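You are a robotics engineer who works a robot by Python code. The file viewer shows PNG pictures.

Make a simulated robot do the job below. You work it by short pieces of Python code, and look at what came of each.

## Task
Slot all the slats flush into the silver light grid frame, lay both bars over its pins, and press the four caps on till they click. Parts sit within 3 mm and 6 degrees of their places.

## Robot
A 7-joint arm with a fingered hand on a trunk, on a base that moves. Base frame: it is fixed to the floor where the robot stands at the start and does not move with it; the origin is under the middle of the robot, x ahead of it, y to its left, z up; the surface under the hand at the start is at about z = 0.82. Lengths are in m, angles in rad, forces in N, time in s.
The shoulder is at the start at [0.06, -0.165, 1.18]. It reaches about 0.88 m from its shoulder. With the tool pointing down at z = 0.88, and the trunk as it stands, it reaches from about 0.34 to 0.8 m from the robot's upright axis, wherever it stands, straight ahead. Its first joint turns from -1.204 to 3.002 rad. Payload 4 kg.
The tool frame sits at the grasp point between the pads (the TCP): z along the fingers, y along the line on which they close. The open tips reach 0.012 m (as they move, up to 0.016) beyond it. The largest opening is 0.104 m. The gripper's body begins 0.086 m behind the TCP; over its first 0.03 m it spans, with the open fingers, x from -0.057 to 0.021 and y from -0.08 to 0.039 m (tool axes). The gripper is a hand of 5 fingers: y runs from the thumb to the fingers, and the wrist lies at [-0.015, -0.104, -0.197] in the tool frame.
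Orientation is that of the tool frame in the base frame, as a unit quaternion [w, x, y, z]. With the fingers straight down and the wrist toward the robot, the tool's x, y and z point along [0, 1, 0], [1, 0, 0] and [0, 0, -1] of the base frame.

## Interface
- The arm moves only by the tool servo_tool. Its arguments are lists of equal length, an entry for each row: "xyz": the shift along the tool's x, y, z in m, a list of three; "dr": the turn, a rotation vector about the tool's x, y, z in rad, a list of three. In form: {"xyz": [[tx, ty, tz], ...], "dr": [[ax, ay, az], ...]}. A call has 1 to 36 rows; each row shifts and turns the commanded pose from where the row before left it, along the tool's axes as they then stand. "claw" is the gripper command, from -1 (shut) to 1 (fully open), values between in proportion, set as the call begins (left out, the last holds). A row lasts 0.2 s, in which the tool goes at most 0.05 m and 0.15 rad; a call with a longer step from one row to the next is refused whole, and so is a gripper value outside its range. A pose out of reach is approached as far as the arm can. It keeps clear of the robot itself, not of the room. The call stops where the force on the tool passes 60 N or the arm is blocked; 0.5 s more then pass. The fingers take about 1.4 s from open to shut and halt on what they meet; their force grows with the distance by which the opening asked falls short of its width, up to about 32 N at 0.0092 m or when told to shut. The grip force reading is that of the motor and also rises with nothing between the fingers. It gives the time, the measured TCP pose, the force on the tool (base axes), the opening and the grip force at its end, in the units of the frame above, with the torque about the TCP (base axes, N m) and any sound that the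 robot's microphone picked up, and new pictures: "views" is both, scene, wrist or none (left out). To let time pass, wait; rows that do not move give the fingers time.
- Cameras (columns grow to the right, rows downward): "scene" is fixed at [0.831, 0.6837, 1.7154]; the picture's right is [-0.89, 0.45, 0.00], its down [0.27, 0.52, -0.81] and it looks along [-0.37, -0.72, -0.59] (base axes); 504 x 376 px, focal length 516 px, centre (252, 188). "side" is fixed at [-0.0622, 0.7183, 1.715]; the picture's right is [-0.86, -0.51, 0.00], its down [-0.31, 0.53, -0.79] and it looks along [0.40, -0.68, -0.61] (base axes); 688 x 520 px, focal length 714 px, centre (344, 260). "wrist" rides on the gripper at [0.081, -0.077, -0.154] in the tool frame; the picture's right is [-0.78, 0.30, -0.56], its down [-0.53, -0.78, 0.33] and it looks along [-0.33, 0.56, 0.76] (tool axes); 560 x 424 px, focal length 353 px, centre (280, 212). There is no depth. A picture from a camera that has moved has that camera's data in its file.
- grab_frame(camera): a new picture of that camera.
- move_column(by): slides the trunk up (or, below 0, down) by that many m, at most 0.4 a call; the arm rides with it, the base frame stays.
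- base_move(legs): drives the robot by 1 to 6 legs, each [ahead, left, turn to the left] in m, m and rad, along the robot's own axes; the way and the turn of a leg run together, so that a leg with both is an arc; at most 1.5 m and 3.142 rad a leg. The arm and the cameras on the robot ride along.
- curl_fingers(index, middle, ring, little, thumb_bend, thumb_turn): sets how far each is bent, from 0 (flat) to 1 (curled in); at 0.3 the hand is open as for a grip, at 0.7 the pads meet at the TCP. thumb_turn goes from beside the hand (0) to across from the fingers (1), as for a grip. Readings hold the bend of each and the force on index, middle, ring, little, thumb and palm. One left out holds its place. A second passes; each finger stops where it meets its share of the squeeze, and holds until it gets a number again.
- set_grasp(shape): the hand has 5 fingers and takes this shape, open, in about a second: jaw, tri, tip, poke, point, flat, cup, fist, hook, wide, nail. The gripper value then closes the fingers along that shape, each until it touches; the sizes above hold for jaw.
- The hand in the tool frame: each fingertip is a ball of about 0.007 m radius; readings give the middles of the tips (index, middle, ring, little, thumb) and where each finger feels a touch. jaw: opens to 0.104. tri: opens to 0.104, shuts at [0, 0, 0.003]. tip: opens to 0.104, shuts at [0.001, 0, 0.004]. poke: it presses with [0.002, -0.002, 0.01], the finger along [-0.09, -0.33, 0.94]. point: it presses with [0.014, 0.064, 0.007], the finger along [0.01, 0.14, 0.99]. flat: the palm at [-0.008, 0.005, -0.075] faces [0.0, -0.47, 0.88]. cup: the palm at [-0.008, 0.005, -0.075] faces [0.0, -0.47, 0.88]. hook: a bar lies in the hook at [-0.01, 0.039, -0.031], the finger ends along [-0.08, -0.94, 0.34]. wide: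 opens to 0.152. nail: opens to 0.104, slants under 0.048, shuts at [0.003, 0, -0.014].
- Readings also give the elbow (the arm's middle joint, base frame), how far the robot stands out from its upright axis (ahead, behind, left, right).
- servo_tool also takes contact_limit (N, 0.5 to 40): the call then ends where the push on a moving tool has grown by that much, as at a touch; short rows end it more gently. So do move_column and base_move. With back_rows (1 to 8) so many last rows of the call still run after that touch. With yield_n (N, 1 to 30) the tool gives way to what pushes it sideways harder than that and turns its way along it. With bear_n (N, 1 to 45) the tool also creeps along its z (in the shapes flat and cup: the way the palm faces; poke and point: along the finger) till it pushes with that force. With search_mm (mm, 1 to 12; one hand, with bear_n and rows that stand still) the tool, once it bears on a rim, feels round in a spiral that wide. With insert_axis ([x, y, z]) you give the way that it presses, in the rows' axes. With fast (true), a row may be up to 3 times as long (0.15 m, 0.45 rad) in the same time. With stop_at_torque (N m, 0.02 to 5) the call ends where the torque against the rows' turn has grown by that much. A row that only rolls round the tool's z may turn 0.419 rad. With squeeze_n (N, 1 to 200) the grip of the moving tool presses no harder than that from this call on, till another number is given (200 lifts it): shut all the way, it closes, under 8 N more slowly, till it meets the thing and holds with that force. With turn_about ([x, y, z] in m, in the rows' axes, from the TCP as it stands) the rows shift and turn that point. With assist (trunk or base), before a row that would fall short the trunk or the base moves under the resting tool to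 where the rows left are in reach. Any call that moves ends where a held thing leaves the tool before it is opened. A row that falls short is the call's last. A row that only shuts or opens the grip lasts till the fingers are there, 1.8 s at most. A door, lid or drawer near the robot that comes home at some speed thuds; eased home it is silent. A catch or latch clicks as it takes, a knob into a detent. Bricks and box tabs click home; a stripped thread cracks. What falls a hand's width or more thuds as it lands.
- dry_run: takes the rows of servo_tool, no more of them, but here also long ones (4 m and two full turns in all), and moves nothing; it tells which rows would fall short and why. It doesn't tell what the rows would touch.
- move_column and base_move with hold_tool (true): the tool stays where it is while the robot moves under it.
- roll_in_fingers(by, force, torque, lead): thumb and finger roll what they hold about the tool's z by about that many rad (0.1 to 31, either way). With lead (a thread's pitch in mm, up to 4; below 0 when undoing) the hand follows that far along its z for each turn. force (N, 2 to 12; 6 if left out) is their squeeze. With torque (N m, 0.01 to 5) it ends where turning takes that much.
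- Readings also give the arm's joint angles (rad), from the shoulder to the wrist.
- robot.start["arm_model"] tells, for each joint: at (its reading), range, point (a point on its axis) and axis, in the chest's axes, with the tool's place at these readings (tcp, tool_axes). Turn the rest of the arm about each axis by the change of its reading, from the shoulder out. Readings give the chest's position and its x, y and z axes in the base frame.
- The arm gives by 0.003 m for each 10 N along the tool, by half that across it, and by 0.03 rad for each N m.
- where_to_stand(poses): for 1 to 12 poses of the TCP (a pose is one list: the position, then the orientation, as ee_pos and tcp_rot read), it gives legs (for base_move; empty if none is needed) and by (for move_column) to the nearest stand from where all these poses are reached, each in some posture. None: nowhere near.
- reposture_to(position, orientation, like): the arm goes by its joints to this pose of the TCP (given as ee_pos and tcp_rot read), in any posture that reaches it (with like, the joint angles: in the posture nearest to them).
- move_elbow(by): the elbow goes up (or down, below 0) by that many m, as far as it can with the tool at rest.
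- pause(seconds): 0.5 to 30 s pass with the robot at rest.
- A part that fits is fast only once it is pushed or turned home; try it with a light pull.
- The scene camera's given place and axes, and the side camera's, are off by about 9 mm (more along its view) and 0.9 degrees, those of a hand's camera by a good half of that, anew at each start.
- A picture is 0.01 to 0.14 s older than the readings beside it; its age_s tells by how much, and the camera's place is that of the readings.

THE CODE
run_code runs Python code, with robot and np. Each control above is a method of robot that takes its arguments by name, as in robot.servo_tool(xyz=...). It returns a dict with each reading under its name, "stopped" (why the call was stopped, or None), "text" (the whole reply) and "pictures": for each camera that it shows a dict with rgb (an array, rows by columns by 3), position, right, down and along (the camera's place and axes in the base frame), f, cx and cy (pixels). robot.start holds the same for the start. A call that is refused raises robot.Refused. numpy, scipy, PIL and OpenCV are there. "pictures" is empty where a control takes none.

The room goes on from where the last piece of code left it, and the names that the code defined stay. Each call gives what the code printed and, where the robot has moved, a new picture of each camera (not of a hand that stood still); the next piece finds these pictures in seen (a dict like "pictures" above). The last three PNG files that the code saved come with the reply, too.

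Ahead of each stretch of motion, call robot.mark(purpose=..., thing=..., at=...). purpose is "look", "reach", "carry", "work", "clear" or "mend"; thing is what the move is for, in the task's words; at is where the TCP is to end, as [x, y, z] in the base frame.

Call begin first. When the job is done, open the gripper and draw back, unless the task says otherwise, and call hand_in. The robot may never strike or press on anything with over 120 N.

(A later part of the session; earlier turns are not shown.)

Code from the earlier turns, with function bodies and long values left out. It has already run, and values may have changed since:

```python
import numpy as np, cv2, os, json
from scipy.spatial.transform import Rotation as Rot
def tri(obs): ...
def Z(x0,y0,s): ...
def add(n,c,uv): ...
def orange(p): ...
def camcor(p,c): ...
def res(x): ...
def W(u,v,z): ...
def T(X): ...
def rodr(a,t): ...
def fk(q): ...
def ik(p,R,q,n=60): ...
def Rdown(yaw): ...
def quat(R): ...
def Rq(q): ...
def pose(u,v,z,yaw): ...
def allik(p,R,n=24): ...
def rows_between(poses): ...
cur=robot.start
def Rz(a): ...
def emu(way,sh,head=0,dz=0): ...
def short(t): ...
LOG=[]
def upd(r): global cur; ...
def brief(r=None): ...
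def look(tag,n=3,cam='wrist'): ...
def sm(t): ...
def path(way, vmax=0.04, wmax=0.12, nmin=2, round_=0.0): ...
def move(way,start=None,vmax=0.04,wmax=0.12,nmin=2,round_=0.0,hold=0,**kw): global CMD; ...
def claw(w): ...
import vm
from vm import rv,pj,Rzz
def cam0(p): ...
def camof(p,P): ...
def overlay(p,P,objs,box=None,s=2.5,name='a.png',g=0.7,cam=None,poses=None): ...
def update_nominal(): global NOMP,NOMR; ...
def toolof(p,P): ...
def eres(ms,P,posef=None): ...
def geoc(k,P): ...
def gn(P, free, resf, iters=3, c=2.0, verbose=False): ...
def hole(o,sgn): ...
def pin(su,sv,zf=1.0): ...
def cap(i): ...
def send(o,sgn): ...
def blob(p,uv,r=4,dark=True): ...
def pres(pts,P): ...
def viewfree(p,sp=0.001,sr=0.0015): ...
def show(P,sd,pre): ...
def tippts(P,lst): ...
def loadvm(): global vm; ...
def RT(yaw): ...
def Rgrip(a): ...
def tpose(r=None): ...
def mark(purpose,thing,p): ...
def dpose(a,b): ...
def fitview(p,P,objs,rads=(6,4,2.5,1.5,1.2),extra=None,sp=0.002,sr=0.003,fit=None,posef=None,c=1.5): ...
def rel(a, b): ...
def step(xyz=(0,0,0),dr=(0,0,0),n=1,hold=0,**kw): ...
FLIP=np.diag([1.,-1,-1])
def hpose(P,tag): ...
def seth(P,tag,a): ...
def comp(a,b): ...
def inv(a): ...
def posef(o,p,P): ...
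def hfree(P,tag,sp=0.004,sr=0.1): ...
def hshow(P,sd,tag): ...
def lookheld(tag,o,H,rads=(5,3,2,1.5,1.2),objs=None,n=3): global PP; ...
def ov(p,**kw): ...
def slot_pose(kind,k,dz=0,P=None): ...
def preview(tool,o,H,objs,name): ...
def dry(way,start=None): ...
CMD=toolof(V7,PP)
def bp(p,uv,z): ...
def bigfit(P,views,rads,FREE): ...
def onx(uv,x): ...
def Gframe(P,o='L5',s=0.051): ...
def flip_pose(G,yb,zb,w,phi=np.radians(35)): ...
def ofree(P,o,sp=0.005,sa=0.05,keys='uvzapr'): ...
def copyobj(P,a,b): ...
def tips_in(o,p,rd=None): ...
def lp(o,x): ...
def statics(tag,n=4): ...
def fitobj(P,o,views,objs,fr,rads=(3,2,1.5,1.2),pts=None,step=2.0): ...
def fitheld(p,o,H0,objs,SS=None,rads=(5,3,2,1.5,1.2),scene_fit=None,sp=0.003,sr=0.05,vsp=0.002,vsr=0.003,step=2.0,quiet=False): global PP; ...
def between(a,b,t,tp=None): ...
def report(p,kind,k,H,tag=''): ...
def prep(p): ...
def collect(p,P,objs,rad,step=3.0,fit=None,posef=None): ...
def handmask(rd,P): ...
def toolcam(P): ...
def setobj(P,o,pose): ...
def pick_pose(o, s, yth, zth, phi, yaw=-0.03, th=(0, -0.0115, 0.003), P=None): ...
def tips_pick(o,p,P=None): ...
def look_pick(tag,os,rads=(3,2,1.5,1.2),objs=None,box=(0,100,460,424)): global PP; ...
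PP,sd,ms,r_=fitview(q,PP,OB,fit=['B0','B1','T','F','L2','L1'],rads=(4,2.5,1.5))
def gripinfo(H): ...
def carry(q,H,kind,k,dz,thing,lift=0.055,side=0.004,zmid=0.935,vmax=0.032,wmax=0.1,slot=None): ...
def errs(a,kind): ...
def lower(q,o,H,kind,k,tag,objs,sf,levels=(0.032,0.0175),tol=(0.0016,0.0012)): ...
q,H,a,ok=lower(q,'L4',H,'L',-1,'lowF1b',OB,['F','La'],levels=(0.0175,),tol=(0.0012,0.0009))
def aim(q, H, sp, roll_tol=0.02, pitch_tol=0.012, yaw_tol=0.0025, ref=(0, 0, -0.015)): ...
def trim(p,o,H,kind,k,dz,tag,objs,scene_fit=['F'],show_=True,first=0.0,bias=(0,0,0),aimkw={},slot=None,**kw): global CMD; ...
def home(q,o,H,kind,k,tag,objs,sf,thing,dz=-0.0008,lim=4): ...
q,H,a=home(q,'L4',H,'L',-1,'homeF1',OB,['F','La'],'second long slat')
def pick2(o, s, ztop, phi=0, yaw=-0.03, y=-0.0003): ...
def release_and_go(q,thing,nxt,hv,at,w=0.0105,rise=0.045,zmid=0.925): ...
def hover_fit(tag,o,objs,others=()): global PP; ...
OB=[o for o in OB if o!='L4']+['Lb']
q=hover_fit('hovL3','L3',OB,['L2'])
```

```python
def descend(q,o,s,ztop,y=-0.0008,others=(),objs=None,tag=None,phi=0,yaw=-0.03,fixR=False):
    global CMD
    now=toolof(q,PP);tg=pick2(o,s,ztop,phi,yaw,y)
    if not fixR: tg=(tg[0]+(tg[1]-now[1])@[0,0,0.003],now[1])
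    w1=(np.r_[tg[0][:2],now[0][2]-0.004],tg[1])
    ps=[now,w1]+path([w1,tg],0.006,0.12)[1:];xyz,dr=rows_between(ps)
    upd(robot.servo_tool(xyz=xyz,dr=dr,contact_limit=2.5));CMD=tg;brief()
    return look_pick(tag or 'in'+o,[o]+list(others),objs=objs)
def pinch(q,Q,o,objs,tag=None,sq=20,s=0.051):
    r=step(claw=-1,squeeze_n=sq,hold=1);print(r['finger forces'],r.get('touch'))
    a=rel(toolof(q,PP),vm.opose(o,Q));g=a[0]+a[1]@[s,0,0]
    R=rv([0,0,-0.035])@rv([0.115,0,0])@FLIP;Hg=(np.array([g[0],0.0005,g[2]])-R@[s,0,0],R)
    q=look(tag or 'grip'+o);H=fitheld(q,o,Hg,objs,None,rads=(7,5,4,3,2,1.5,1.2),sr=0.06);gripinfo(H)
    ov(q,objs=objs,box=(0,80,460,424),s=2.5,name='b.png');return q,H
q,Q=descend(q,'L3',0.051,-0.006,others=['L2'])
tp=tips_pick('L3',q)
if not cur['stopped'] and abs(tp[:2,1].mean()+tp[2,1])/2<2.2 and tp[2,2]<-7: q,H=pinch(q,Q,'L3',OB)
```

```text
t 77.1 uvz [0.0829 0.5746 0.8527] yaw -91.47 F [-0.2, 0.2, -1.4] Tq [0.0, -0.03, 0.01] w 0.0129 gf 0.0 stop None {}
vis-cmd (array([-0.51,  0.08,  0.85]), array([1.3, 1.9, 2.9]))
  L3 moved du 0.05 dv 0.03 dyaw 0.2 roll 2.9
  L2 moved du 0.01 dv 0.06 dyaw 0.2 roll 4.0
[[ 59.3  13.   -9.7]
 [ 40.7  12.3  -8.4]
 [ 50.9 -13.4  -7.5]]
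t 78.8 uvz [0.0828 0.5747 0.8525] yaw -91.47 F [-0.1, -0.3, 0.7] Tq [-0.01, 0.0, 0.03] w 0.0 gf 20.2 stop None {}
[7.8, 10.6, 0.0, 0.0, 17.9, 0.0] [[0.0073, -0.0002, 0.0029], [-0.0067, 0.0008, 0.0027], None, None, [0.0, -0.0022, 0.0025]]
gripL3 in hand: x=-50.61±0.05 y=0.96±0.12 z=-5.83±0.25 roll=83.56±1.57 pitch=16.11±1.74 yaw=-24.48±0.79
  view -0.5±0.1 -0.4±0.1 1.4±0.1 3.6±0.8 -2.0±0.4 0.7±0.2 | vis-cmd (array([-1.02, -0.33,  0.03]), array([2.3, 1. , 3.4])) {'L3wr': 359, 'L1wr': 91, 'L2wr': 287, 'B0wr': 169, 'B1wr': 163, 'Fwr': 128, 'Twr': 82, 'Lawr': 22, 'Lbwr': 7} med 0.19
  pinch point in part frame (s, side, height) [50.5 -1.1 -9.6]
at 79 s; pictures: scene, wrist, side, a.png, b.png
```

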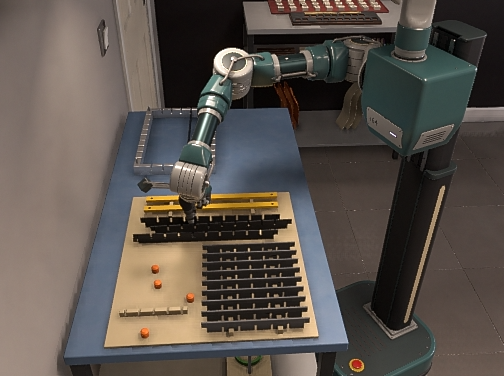

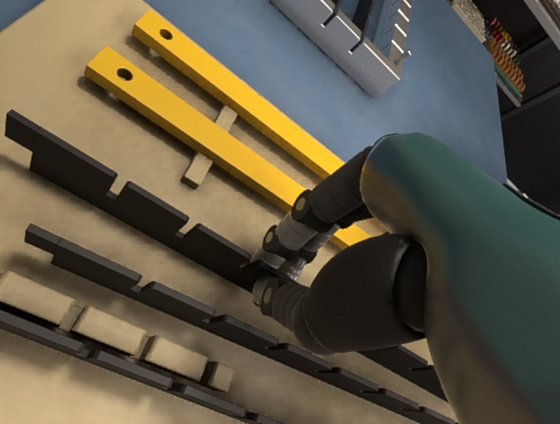

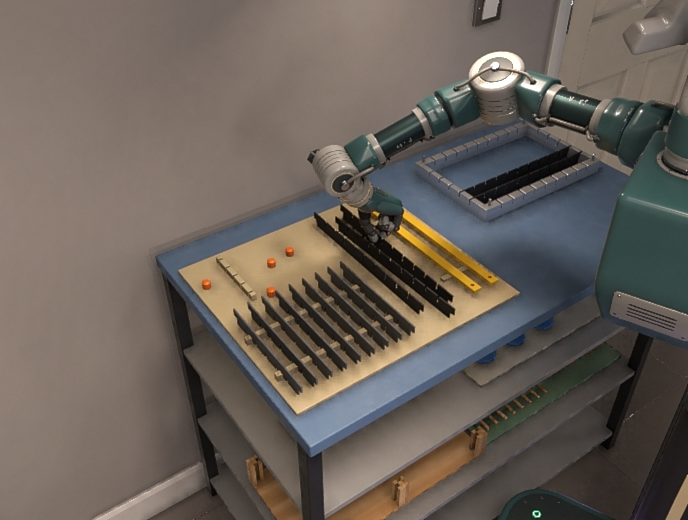

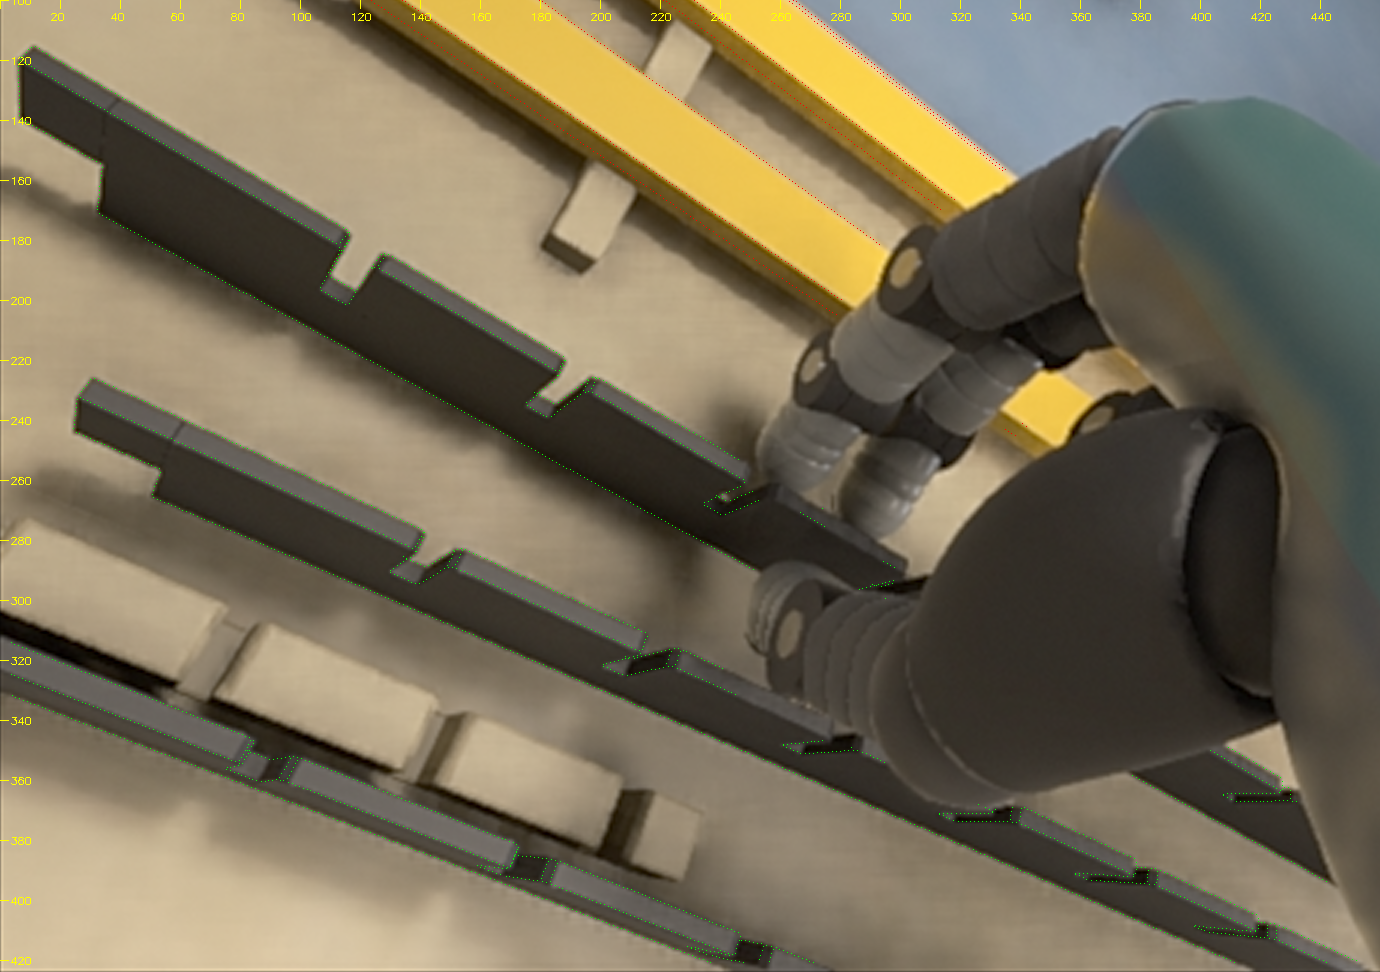

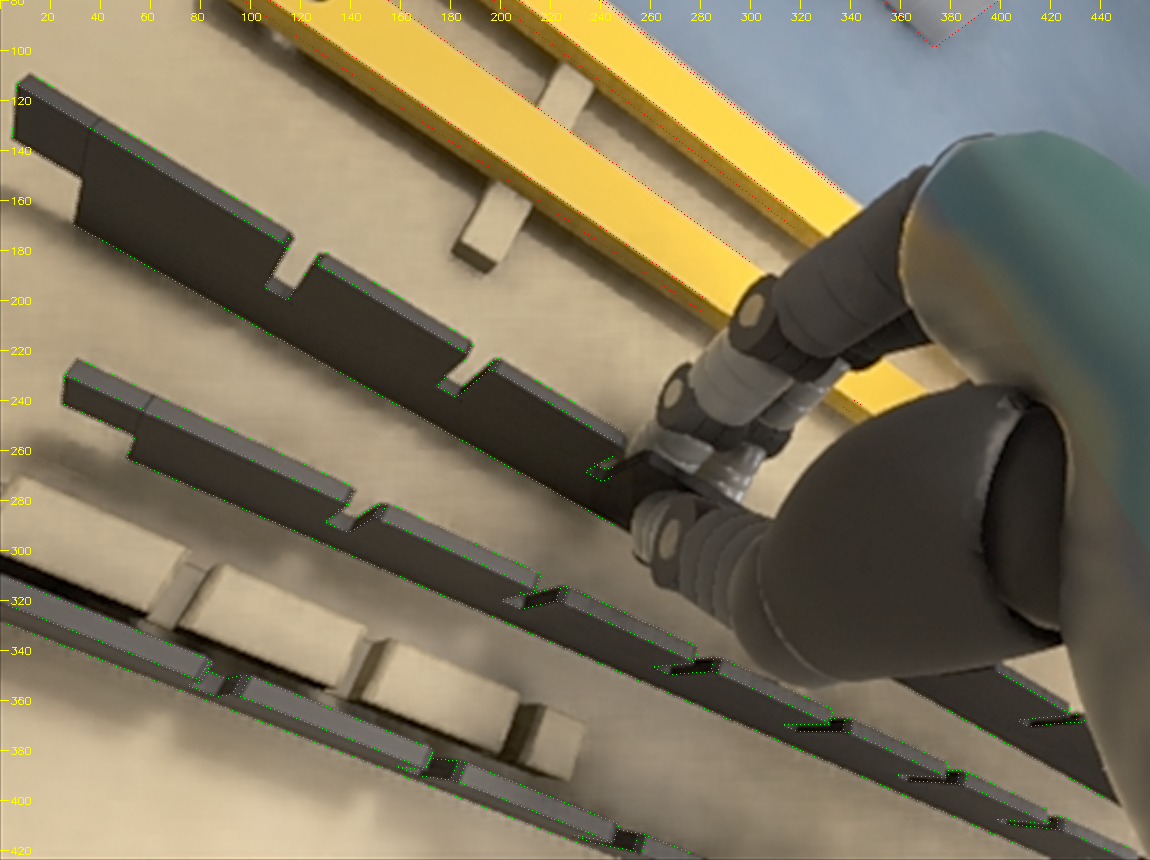

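```python
BIAS={'L':(np.array([0,-0.0002,0]),Rzz(0.0025)),'S':(np.zeros(3),np.eye(3))}
def sag(H,s,pitch=0.018,roll=0.012):
    g=H[0]+H[1]@[s,0,-0.009];R=rv([0,pitch,0])@rv([roll,0,0]);return g+R@(H[0]-g),R@H[1]
def trimb(q,o,H,kind,k,dz,tag,objs,sf,**kw):
    q,H,a=trim(q,o,H,kind,k,dz,tag,objs,scene_fit=sf,slot=lambda dz:comp(slot_pose(kind,k,dz),BIAS[kind]),**kw);report(q,kind,k,H);return q,H,a
def place(q,o,H,kind,k,tag,objs,sf,thing,s=0.051,dz0=0.05):
    H=sag(H,s) if kind=='L' else H
    r=carry(q,H,kind,k,dz0,thing)
    if r['stopped']: return q,H,None,False
    q=look('hov'+tag);SS=statics('hov'+tag,2)
    H=fitheld(q,o,H,objs,SS,rads=(9,7,5,4,3,2,1.5,1.2),scene_fit=sf);x=gripinfo(H);a=report(q,kind,k,H)
    if x[2]>-0.006 or errs(a,kind)[0]>0.012: ov(q,objs=objs,name='a.png');return q,H,a,False
    q,H,a=trimb(q,o,H,kind,k,0.033,'low'+tag,objs,sf,show_=False)
    lat,al,dp=errs(a,kind)
    if lat>0.004 or al>0.0018: ov(q,objs=objs,name='a.png');return q,H,a,False
    q,H,a=trimb(q,o,H,kind,k,0.018,'mouth'+tag,objs,sf,first=0.02,vmax=0.005,contact_limit=3)
    lat,al,dp=errs(a,kind)
    return q,H,a,(not cur['stopped'] and lat<0.002 and al<0.0013)
def home(q,o,H,kind,k,tag,objs,sf,thing,dz=-0.0008,lim=4):
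    mark('work',thing,comp(slot_pose(kind,k,0.0),inv(H))[0])
    return trimb(q,o,H,kind,k,dz,tag,objs,sf,vmax=0.005,contact_limit=lim,first=0.02)
sf=['F','La','Lb']
q,H,a,ok=place(q,'L3',H,'L',0,'F2',OB,sf,'third long slat');print(ok)
if ok: q,H,a=home(q,'L3',H,'L',0,'homeF2',OB,sf,'third long slat')
```

```text
t 80.3 uvz [0.0862 0.572  0.9061] yaw -91.47 F [-0.2, -1.2, 0.1] Tq [-0.02, -0.02, 0.0] w 0.0 gf 19.9 stop None {}
t 85.0 uvz [0.458  0.63   0.8975] yaw -2.08 F [-0.6, 0.2, 0.3] Tq [-0.02, 0.0, 0.01] w 0.0 gf 20.3 stop None {}
[1.847, 1.651, -2.121, 1.897, -2.354, 0.841, -2.107] [9.4, 9.4, 0.1, 0.0, 18.7, 0.0]
hovF2 in hand: x=-49.96±0.05 y=-2.30±0.07 z=-4.71±0.14 roll=152.24±1.56 pitch=38.22±1.17 yaw=55.28±0.57
  view 0.2±0.2 -0.4±0.1 0.0±0.1 5.7±0.7 3.5±0.9 5.3±0.4 | vis-cmd (array([-0.29, -3.61,  0.07]), array([10.4,  3.5, -2.2])) {'L3wr': 391, 'Fwr': 280, 'Lawr': 118, 'Lbwr': 210, 'L3sc': 25, 'L3si': 85} med 0.2
  pinch point in part frame (s, side, height) [49.7 -1.  -9.6]
  vs slot: centre [ 1.1   7.08 49.33] rpy [ 44.7 -15.9 -80.9] tab bottoms +x [175.59  -6.38  37.13] -x [-172.8    21.85   31.57]
False
at 85 s; pictures: scene, wrist, side, a.png
```

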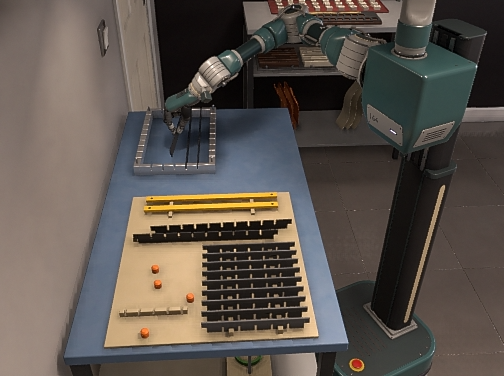

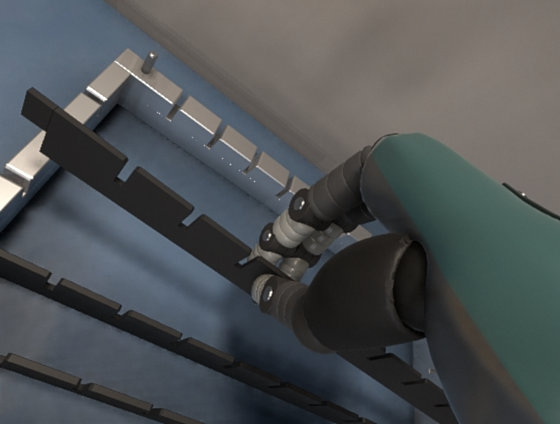

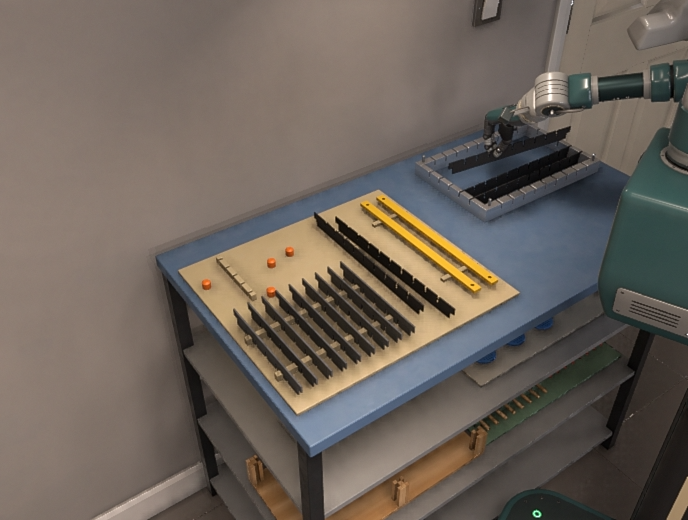

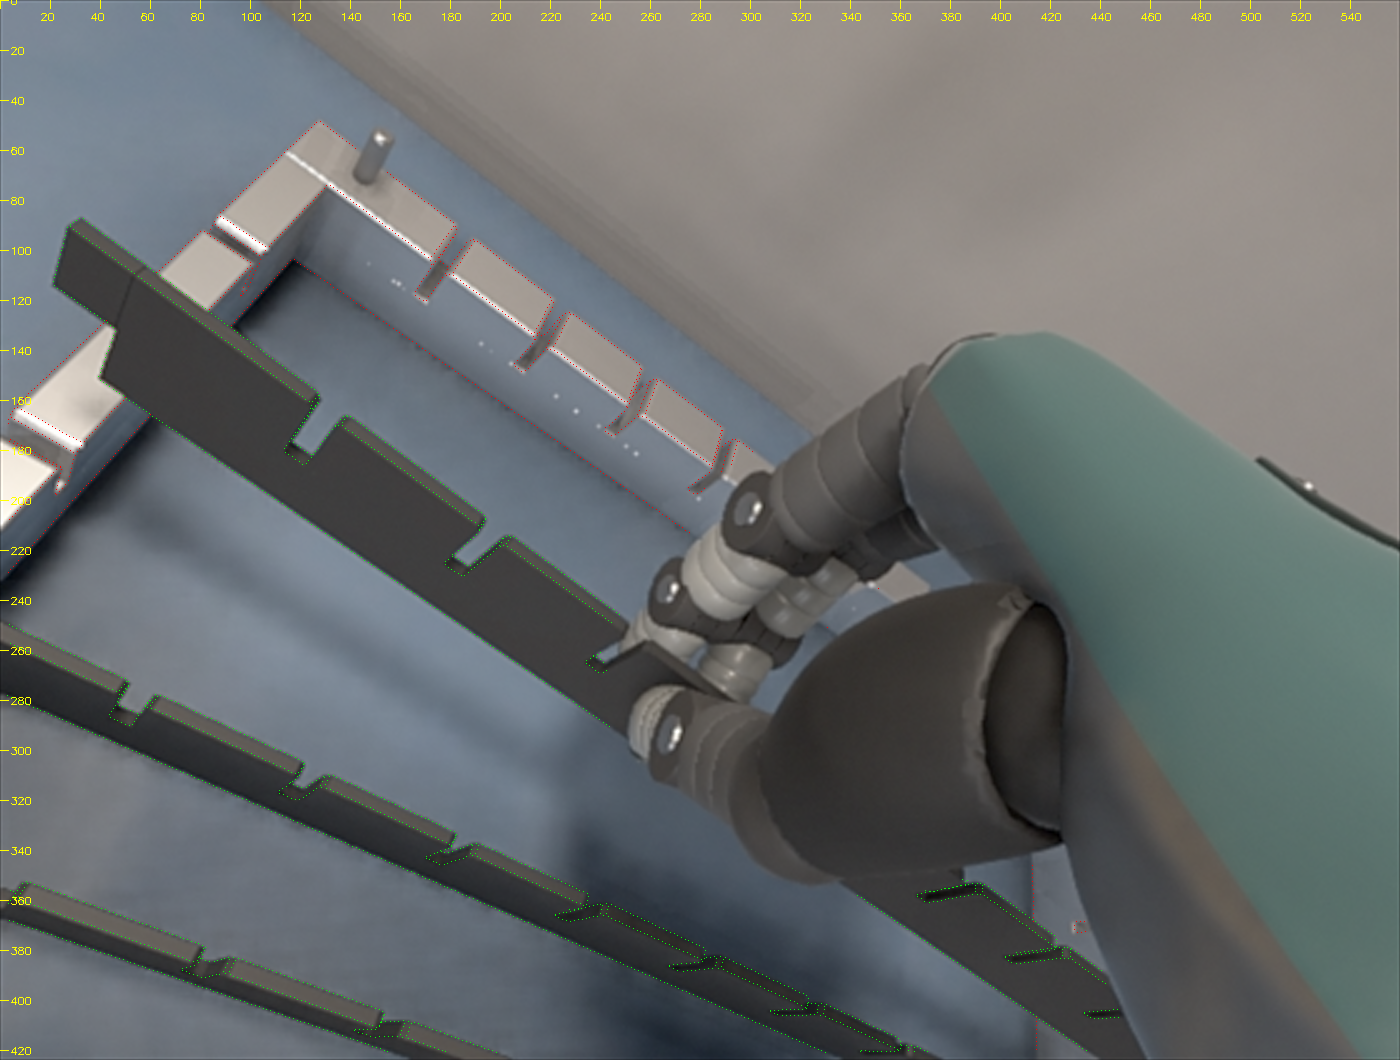

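```python
def finish(q,o,H,kind,k,tag,objs,sf,thing):
    q,H,a=trimb(q,o,H,kind,k,0.033,'low'+tag,objs,sf,show_=False)
    lat,al,dp=errs(a,kind)
    if lat>0.005 or al>0.0018: ov(q,objs=objs,name='a.png');return q,H,a,False
    q,H,a=trimb(q,o,H,kind,k,0.018,'mouth'+tag,objs,sf,first=0.02,vmax=0.005,contact_limit=3)
    lat,al,dp=errs(a,kind)
    if cur['stopped'] or lat>0.002 or al>0.0013: return q,H,a,False
    q,H,a=home(q,o,H,kind,k,'home'+tag,objs,sf,thing)
    return q,H,a,True
q,H,a,ok=finish(q,'L3',H,'L',0,'F2',OB,sf,'third long slat');print(ok)
```

```text
t 86.7 uvz [0.4594 0.6344 0.8822] yaw 2.70 F [-0.7, 0.1, -0.2] Tq [0.03, 0.0, 0.0] w 0.0 gf 20.0 stop None {}
lowF2 in hand: x=-50.13±0.05 y=-1.85±0.09 z=-5.61±0.17 roll=140.16±1.59 pitch=42.19±1.23 yaw=35.83±0.59
  view 1.4±0.2 0.0±0.1 1.5±0.1 4.9±0.7 3.9±0.8 1.3±0.4 | vis-cmd (array([0.15, 2.02, 0.91]), array([-1.7,  2.8, -2.2])) {'L3wr': 379, 'Fwr': 277, 'Lawr': 107, 'Lbwr': 204, 'L3sc': 33, 'L3si': 83} med 0.21
  asked (array([  1.08,   3.43, -17.1 ]), array([ 43.7, -18.1,  83.1])) got (array([  1.23,   5.45, -16.19]), array([ 42.1, -15.2,  80.8]))
  vs slot: centre [-0.26 -2.44 34.74] rpy [-9.6 -3.8 20.1] tab bottoms +x [174.55   0.93  20.41] -x [-174.95   -6.09   19.07]
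False
at 87 s; pictures: scene, wrist, side, a.png
```

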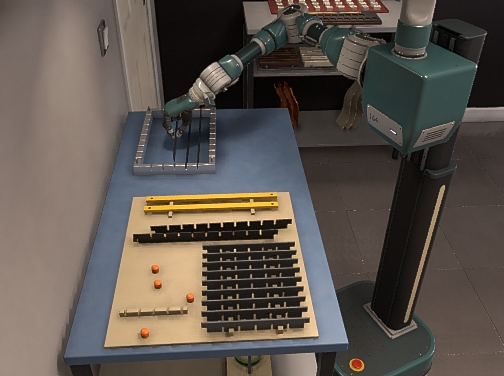

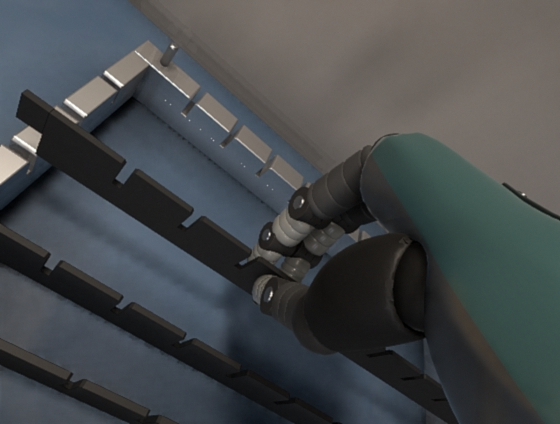

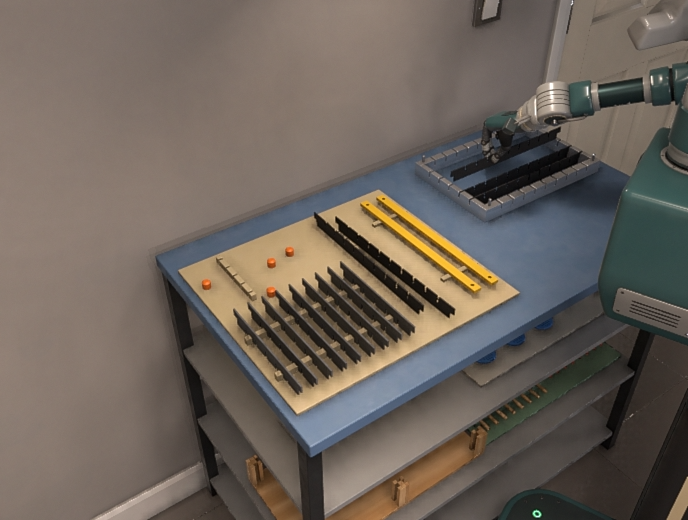

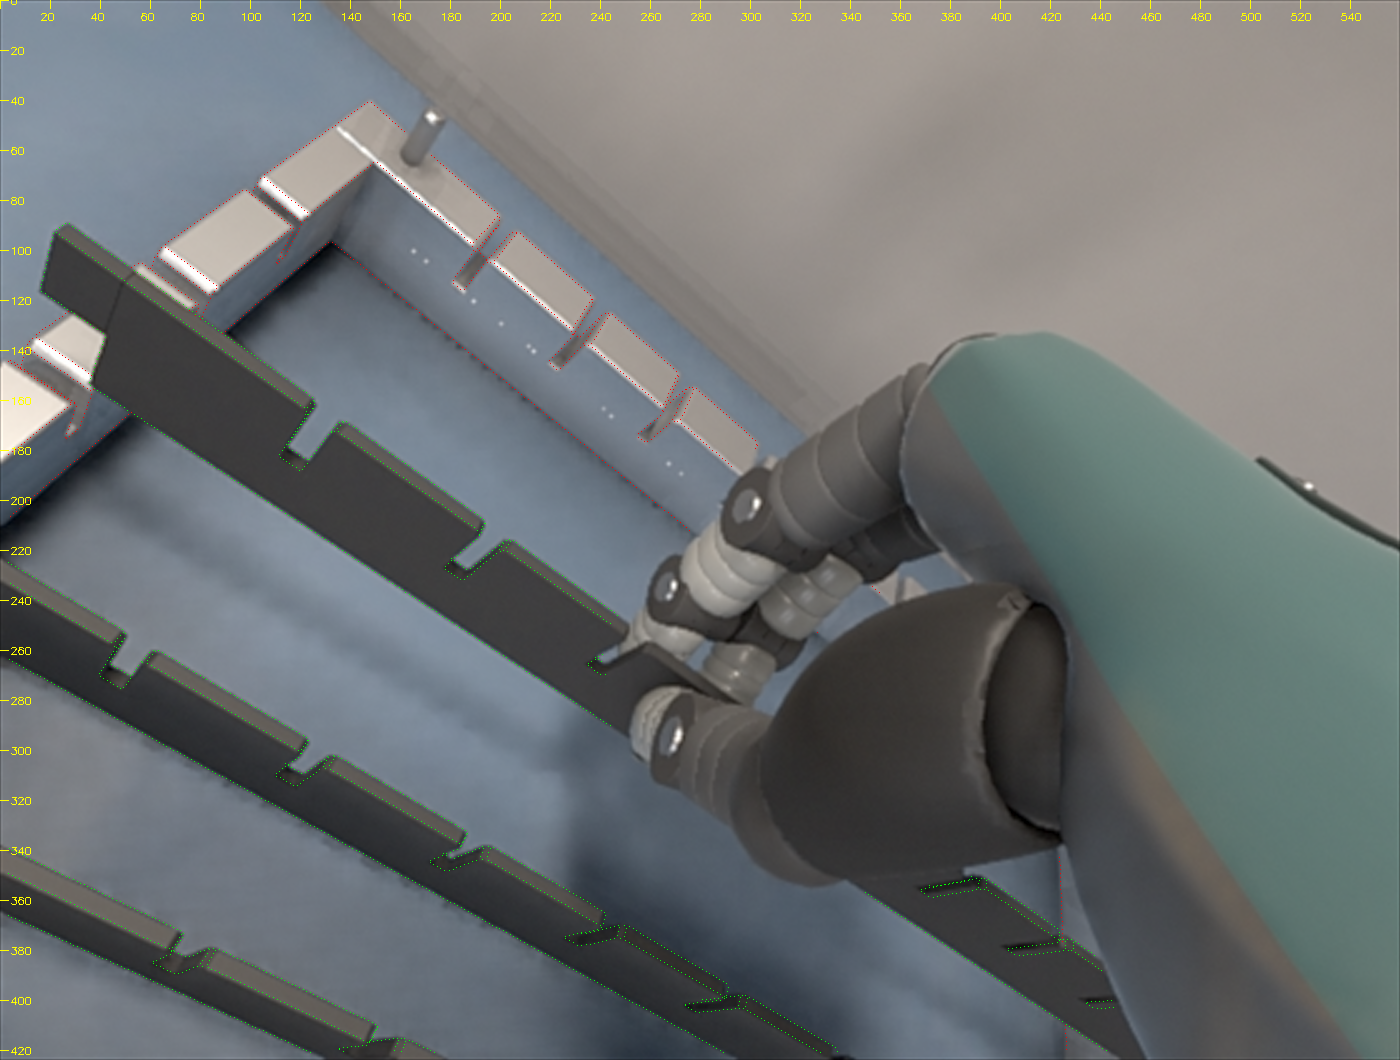

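```python
import inspect,time
mark('carry','third long slat',comp(slot_pose('L',0,0.0),inv(H))[0])
q,H,a=trimb(q,'L3',H,'L',0,0.018,'mouthF2',OB,sf,first=0.02,vmax=0.005,contact_limit=3)
print(errs(a,'L'))
```

```text
t 88.5 uvz [0.46   0.632  0.8639] yaw 2.28 F [0.3, -0.2, -1.3] Tq [-0.01, -0.01, 0.0] w 0.0 gf 19.7 stop None {}
mouthF2 in hand: x=-50.44±0.04 y=0.26±0.11 z=-4.27±0.22 roll=108.10±1.47 pitch=50.63±1.62 yaw=-11.64±0.75
  view 0.7±0.2 1.0±0.1 0.4±0.1 4.8±0.6 3.2±0.9 1.6±0.4 | vis-cmd (array([ 0.14,  0.02, -2.32]), array([-1.6, -0.1,  8.2])) {'L3wr': 381, 'Fwr': 291, 'Lawr': 132, 'Lbwr': 230, 'L3sc': 30, 'L3si': 71} med 0.22
  asked (array([ -0.17,  -1.49, -16.74]), array([  0. ,   0. , -17.6])) got (array([ -0.04,  -1.47, -19.06]), array([-1.5, -0.1, -9.4]))
  vs slot: centre [-0.46 -2.78 14.68] rpy [-38.1  -5.2  58.8] tab bottoms +x [174.13   6.93   0.6 ] -x [-174.83  -13.63   -1.21]
(np.float64(0.0129919334823124), np.float64(0.00024796025077135516), np.float64(0.001809917886826766))
at 89 s; pictures: scene, wrist, side, a.png
```

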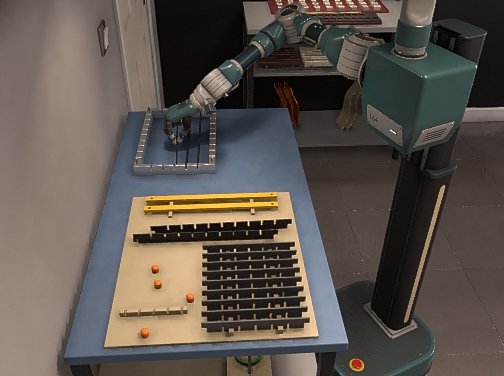

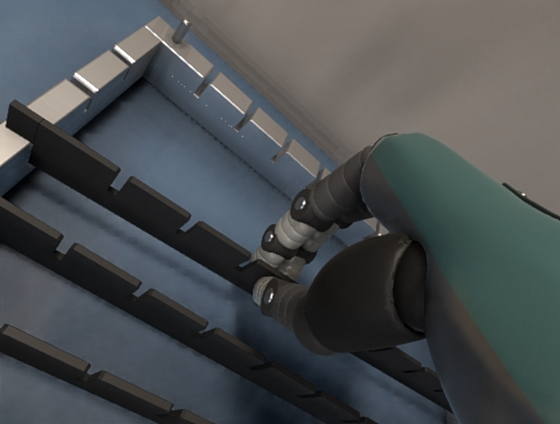

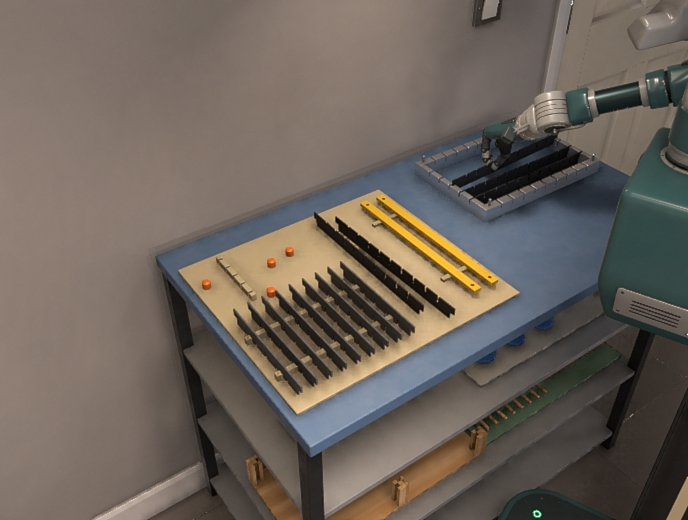

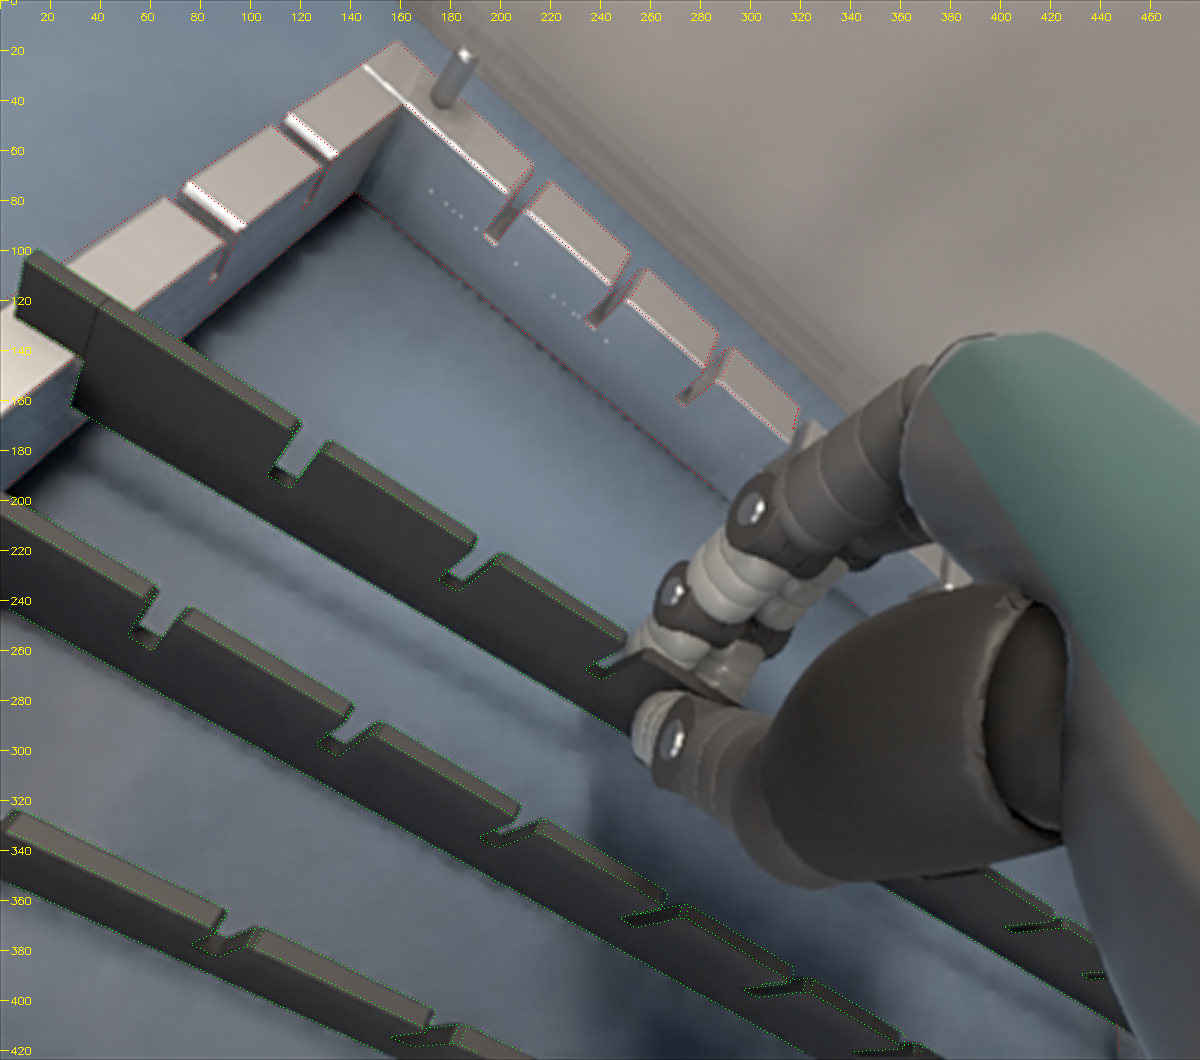

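```python
print(cur['finger forces'],cur.get('touch'),cur['fingertips'],cur.get('finger bends'))
for L_ in LOG[-8:]: print(L_['time'],L_['finger forces'],np.round(np.array(L_['fingertips'])[[0,1,4]]*1000,1).tolist(),L_['force'])
q=look('mouthF2b');SS=statics('mouthF2b',2)
H=fitheld(q,'L3',H,OB,SS,rads=(4,3,2,1.5,1.2),scene_fit=sf);a=report(q,'L',0,H);gripinfo(H)
```

```text
[6.9, 11.4, 0.0, 0.1, 18.2, 0.0] [[0.0075, -0.0009, 0.0035], [-0.0064, -0.0001, 0.0033], None, None, [-0.0001, -0.0025, 0.0031]] [[0.0069, 0.0047, 0.0036], [-0.0061, 0.0051, 0.0031], [-0.0248, -0.0038, -0.0656], [-0.0367, -0.0063, -0.0713], [-0.0007, -0.0075, 0.0017]] None
71.6 [0.0, 0.0, 0.0, 0.0, 0.0, 0.0] [[8.7, 12.4, 4.5], [-9.9, 12.4, 3.4], [-0.6, -13.7, 2.3]] [-0.3, -0.1, -0.3]
75.2 [0.1, 0.1, 0.1, 0.0, 0.1, 0.0] [[8.7, 12.4, 4.5], [-9.9, 12.4, 3.4], [-0.6, -13.7, 2.3]] [0.1, 1.1, 0.2]
77.1 [0.0, 0.0, 0.0, 0.0, 0.0, 0.0] [[8.7, 12.4, 4.5], [-9.9, 12.4, 3.4], [-0.6, -13.7, 2.3]] [-0.2, 0.2, -1.4]
78.8 [7.8, 10.6, 0.0, 0.0, 17.9, 0.0] [[6.6, 4.9, 3.8], [-5.7, 4.9, 2.9], [0.0, -7.3, 3.1]] [-0.1, -0.3, 0.7]
80.3 [8.0, 10.9, 0.0, 0.0, 18.5, 0.0] [[6.6, 4.9, 3.8], [-5.7, 4.9, 2.9], [0.0, -7.3, 3.1]] [-0.2, -1.2, 0.1]
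85.0 [9.4, 9.4, 0.1, 0.0, 18.7, 0.0] [[9.5, 6.0, 4.1], [-10.1, 5.1, 3.7], [0.0, -7.3, 3.1]] [-0.6, 0.2, 0.3]
86.7 [8.4, 9.8, 0.0, 0.0, 18.1, 0.0] [[9.6, 5.1, 3.9], [-8.4, 4.4, 3.2], [0.0, -7.3, 3.1]] [-0.7, 0.1, -0.2]
88.5 [6.9, 11.4, 0.0, 0.1, 18.2, 0.0] [[6.9, 4.7, 3.6], [-6.1, 5.1, 3.1], [-0.7, -7.5, 1.7]] [0.3, -0.2, -1.3]
mouthF2b in hand: x=-50.44±0.04 y=0.28±0.11 z=-4.21±0.22 roll=108.14±1.47 pitch=50.96±1.61 yaw=-11.79±0.75
  view 0.7±0.2 1.0±0.1 0.4±0.1 4.8±0.6 3.1±0.9 1.6±0.4 | vis-cmd (array([ 0.14,  0.01, -2.3 ]), array([-1.6, -0.1,  8.2])) {'L3wr': 381, 'Fwr': 291, 'Lawr': 132, 'Lbwr': 230, 'L3sc': 28, 'L3si': 71} med 0.23
  vs slot: centre [-0.46 -2.81 14.65] rpy [-38.1  -5.4  59. ] tab bottoms +x [174.13   6.93   0.6 ] -x [-174.83  -13.68   -1.28]
  pinch point in part frame (s, side, height) [50.  -1.4 -9.7]
at 89 s; pictures: none, as the robot has not moved
```

```python
q,H,a=trimb(q,'L3',H,'L',0,0.0175,'mouthF3',OB,sf,vmax=0.002,wmax=0.02,contact_limit=3,hold=2)
print(errs(a,'L'),cur['finger forces'],np.round(np.array(cur['fingertips'])[[0,1,4]]*1000,1).tolist())
```

```text
t 89.7 uvz [0.4588 0.6317 0.8636] yaw 0.88 F [0.7, 0.8, -0.4] Tq [0.01, 0.0, -0.02] w 0.0 gf 20.0 stop stopped in row 4: the force on the tool changed by as much as was asked; the commanded pose now lies on the row's line, as far along as the tool got {}
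mouthF3 in hand: x=-51.36±0.04 y=0.20±0.14 z=-4.56±0.28 roll=122.01±1.56 pitch=56.13±1.85 yaw=-9.60±0.85
  view -0.4±0.2 0.3±0.1 0.5±0.1 4.2±0.6 4.7±0.9 3.3±0.4 | vis-cmd (array([ 0.29, -0.55, -1.26]), array([26.6, -2.6, 34.8])) {'L3wr': 377, 'Fwr': 290, 'Lawr': 128, 'Lbwr': 231, 'L3sc': 29, 'L3si': 72} med 0.22
  asked (array([-0.4 , -0.03,  2.81]), array([-38. ,  -0.8, -56.4])) got (array([-0.11, -0.58,  1.55]), array([-11.3,  -3.3, -21.7]))
  vs slot: centre [-1.27 -1.11 16.73] rpy [-12.9  -8.   35.9] tab bottoms +x [173.53   4.97   3.12] -x [-175.81   -7.56    0.34]
(np.float64(0.006920531828599209), np.float64(0.001018896487027824), np.float64(0.0027832099479072735)) [8.6, 9.6, 0.1, 0.0, 18.2, 0.1] [[8.6, 5.3, 4.0], [-7.9, 4.9, 3.5], [-1.1, -7.0, 2.5]]
at 90 s; pictures: scene, wrist, side, a.png
```

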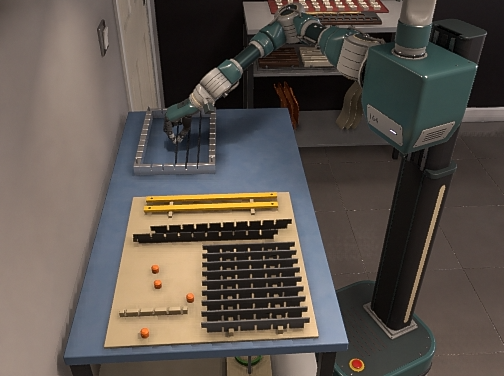

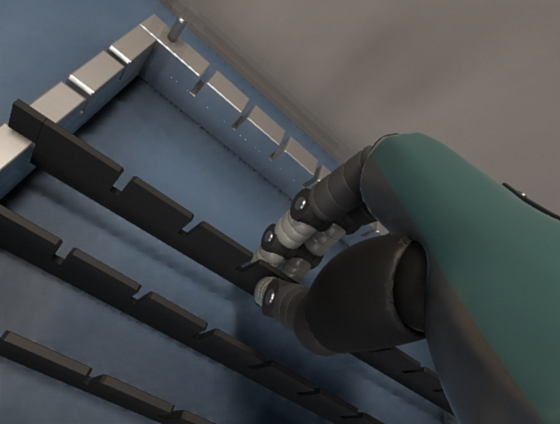

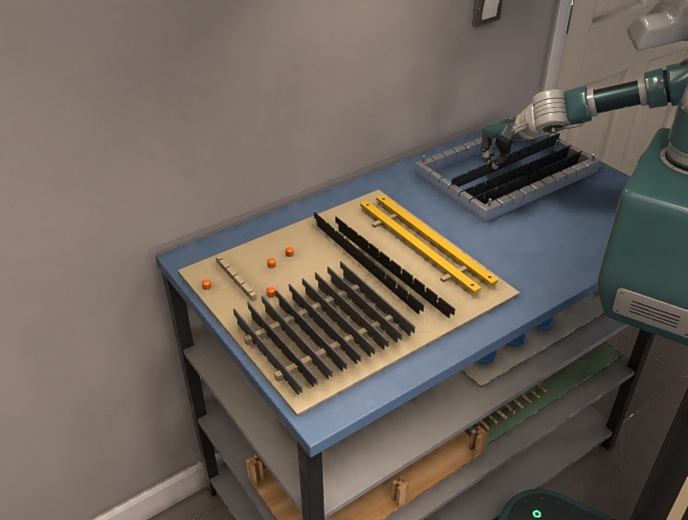

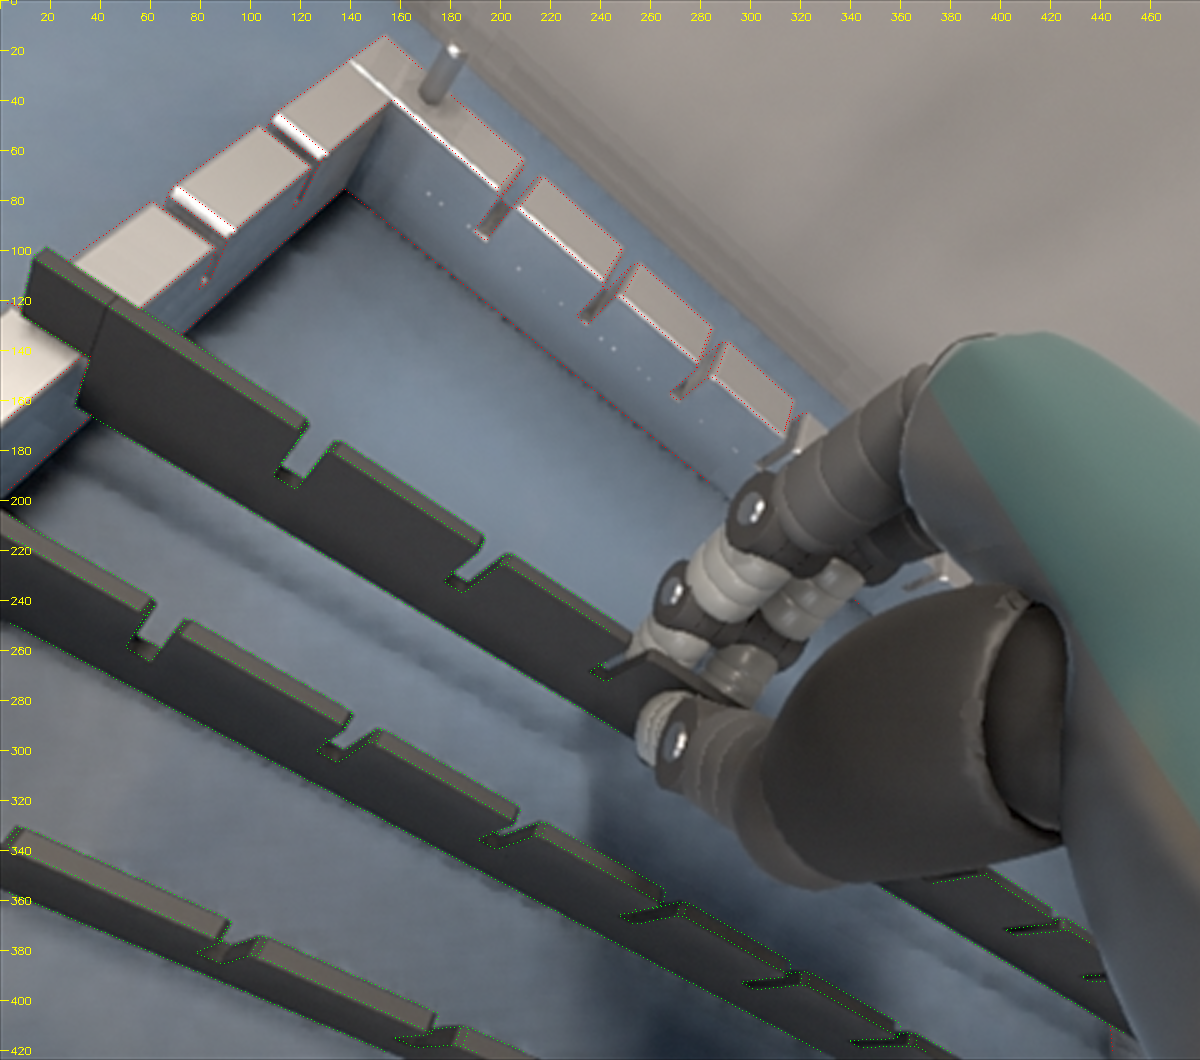

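```python
q,H,a=trimb(q,'L3',H,'L',0,0.0172,'mouthF4',OB,sf,vmax=0.002,wmax=0.02,hold=1)
print(errs(a,'L'),cur['finger forces'],np.round(np.array(cur['fingertips'])[[0,1,4]]*1000,1).tolist())
```

```text
t 91.6 uvz [0.4563 0.6326 0.865 ] yaw -1.36 F [0.2, 0.2, 0.1] Tq [-0.05, 0.01, 0.0] w 0.0 gf 20.1 stop None {}
mouthF4 in hand: x=-50.67±0.05 y=0.16±0.08 z=-5.54±0.16 roll=106.18±1.50 pitch=50.80±1.28 yaw=-20.67±0.57
  view 1.1±0.2 0.8±0.1 0.8±0.1 5.0±0.6 1.7±0.9 2.5±0.4 | vis-cmd (array([-0.28,  0.61, -1.04]), array([-8.4,  1. , -7. ])) {'L3wr': 371, 'Fwr': 291, 'Lawr': 116, 'Lbwr': 234, 'L3sc': 26, 'L3si': 80} med 0.25
  asked (array([-1.13,  0.61,  0.47]), array([  0.1,   0. , -33.4])) got (array([-1.42,  1.22, -0.57]), array([ -8.3,   0.9, -40.4]))
  vs slot: centre [ 0.91 -0.16 17.06] rpy [-19.8  -2.2   5.7] tab bottoms +x [175.73   0.55   2.45] -x [-173.84   -1.46    1.68]
(np.float64(0.0008237216427524508), np.float64(0.0009757607725734031), np.float64(0.0007755286504131202)) [7.6, 10.9, 0.1, 0.0, 18.6, 0.1] [[8.6, 5.3, 4.0], [-7.9, 4.9, 3.5], [-0.4, -6.7, 2.1]]
at 92 s; pictures: scene, wrist, side, a.png
```

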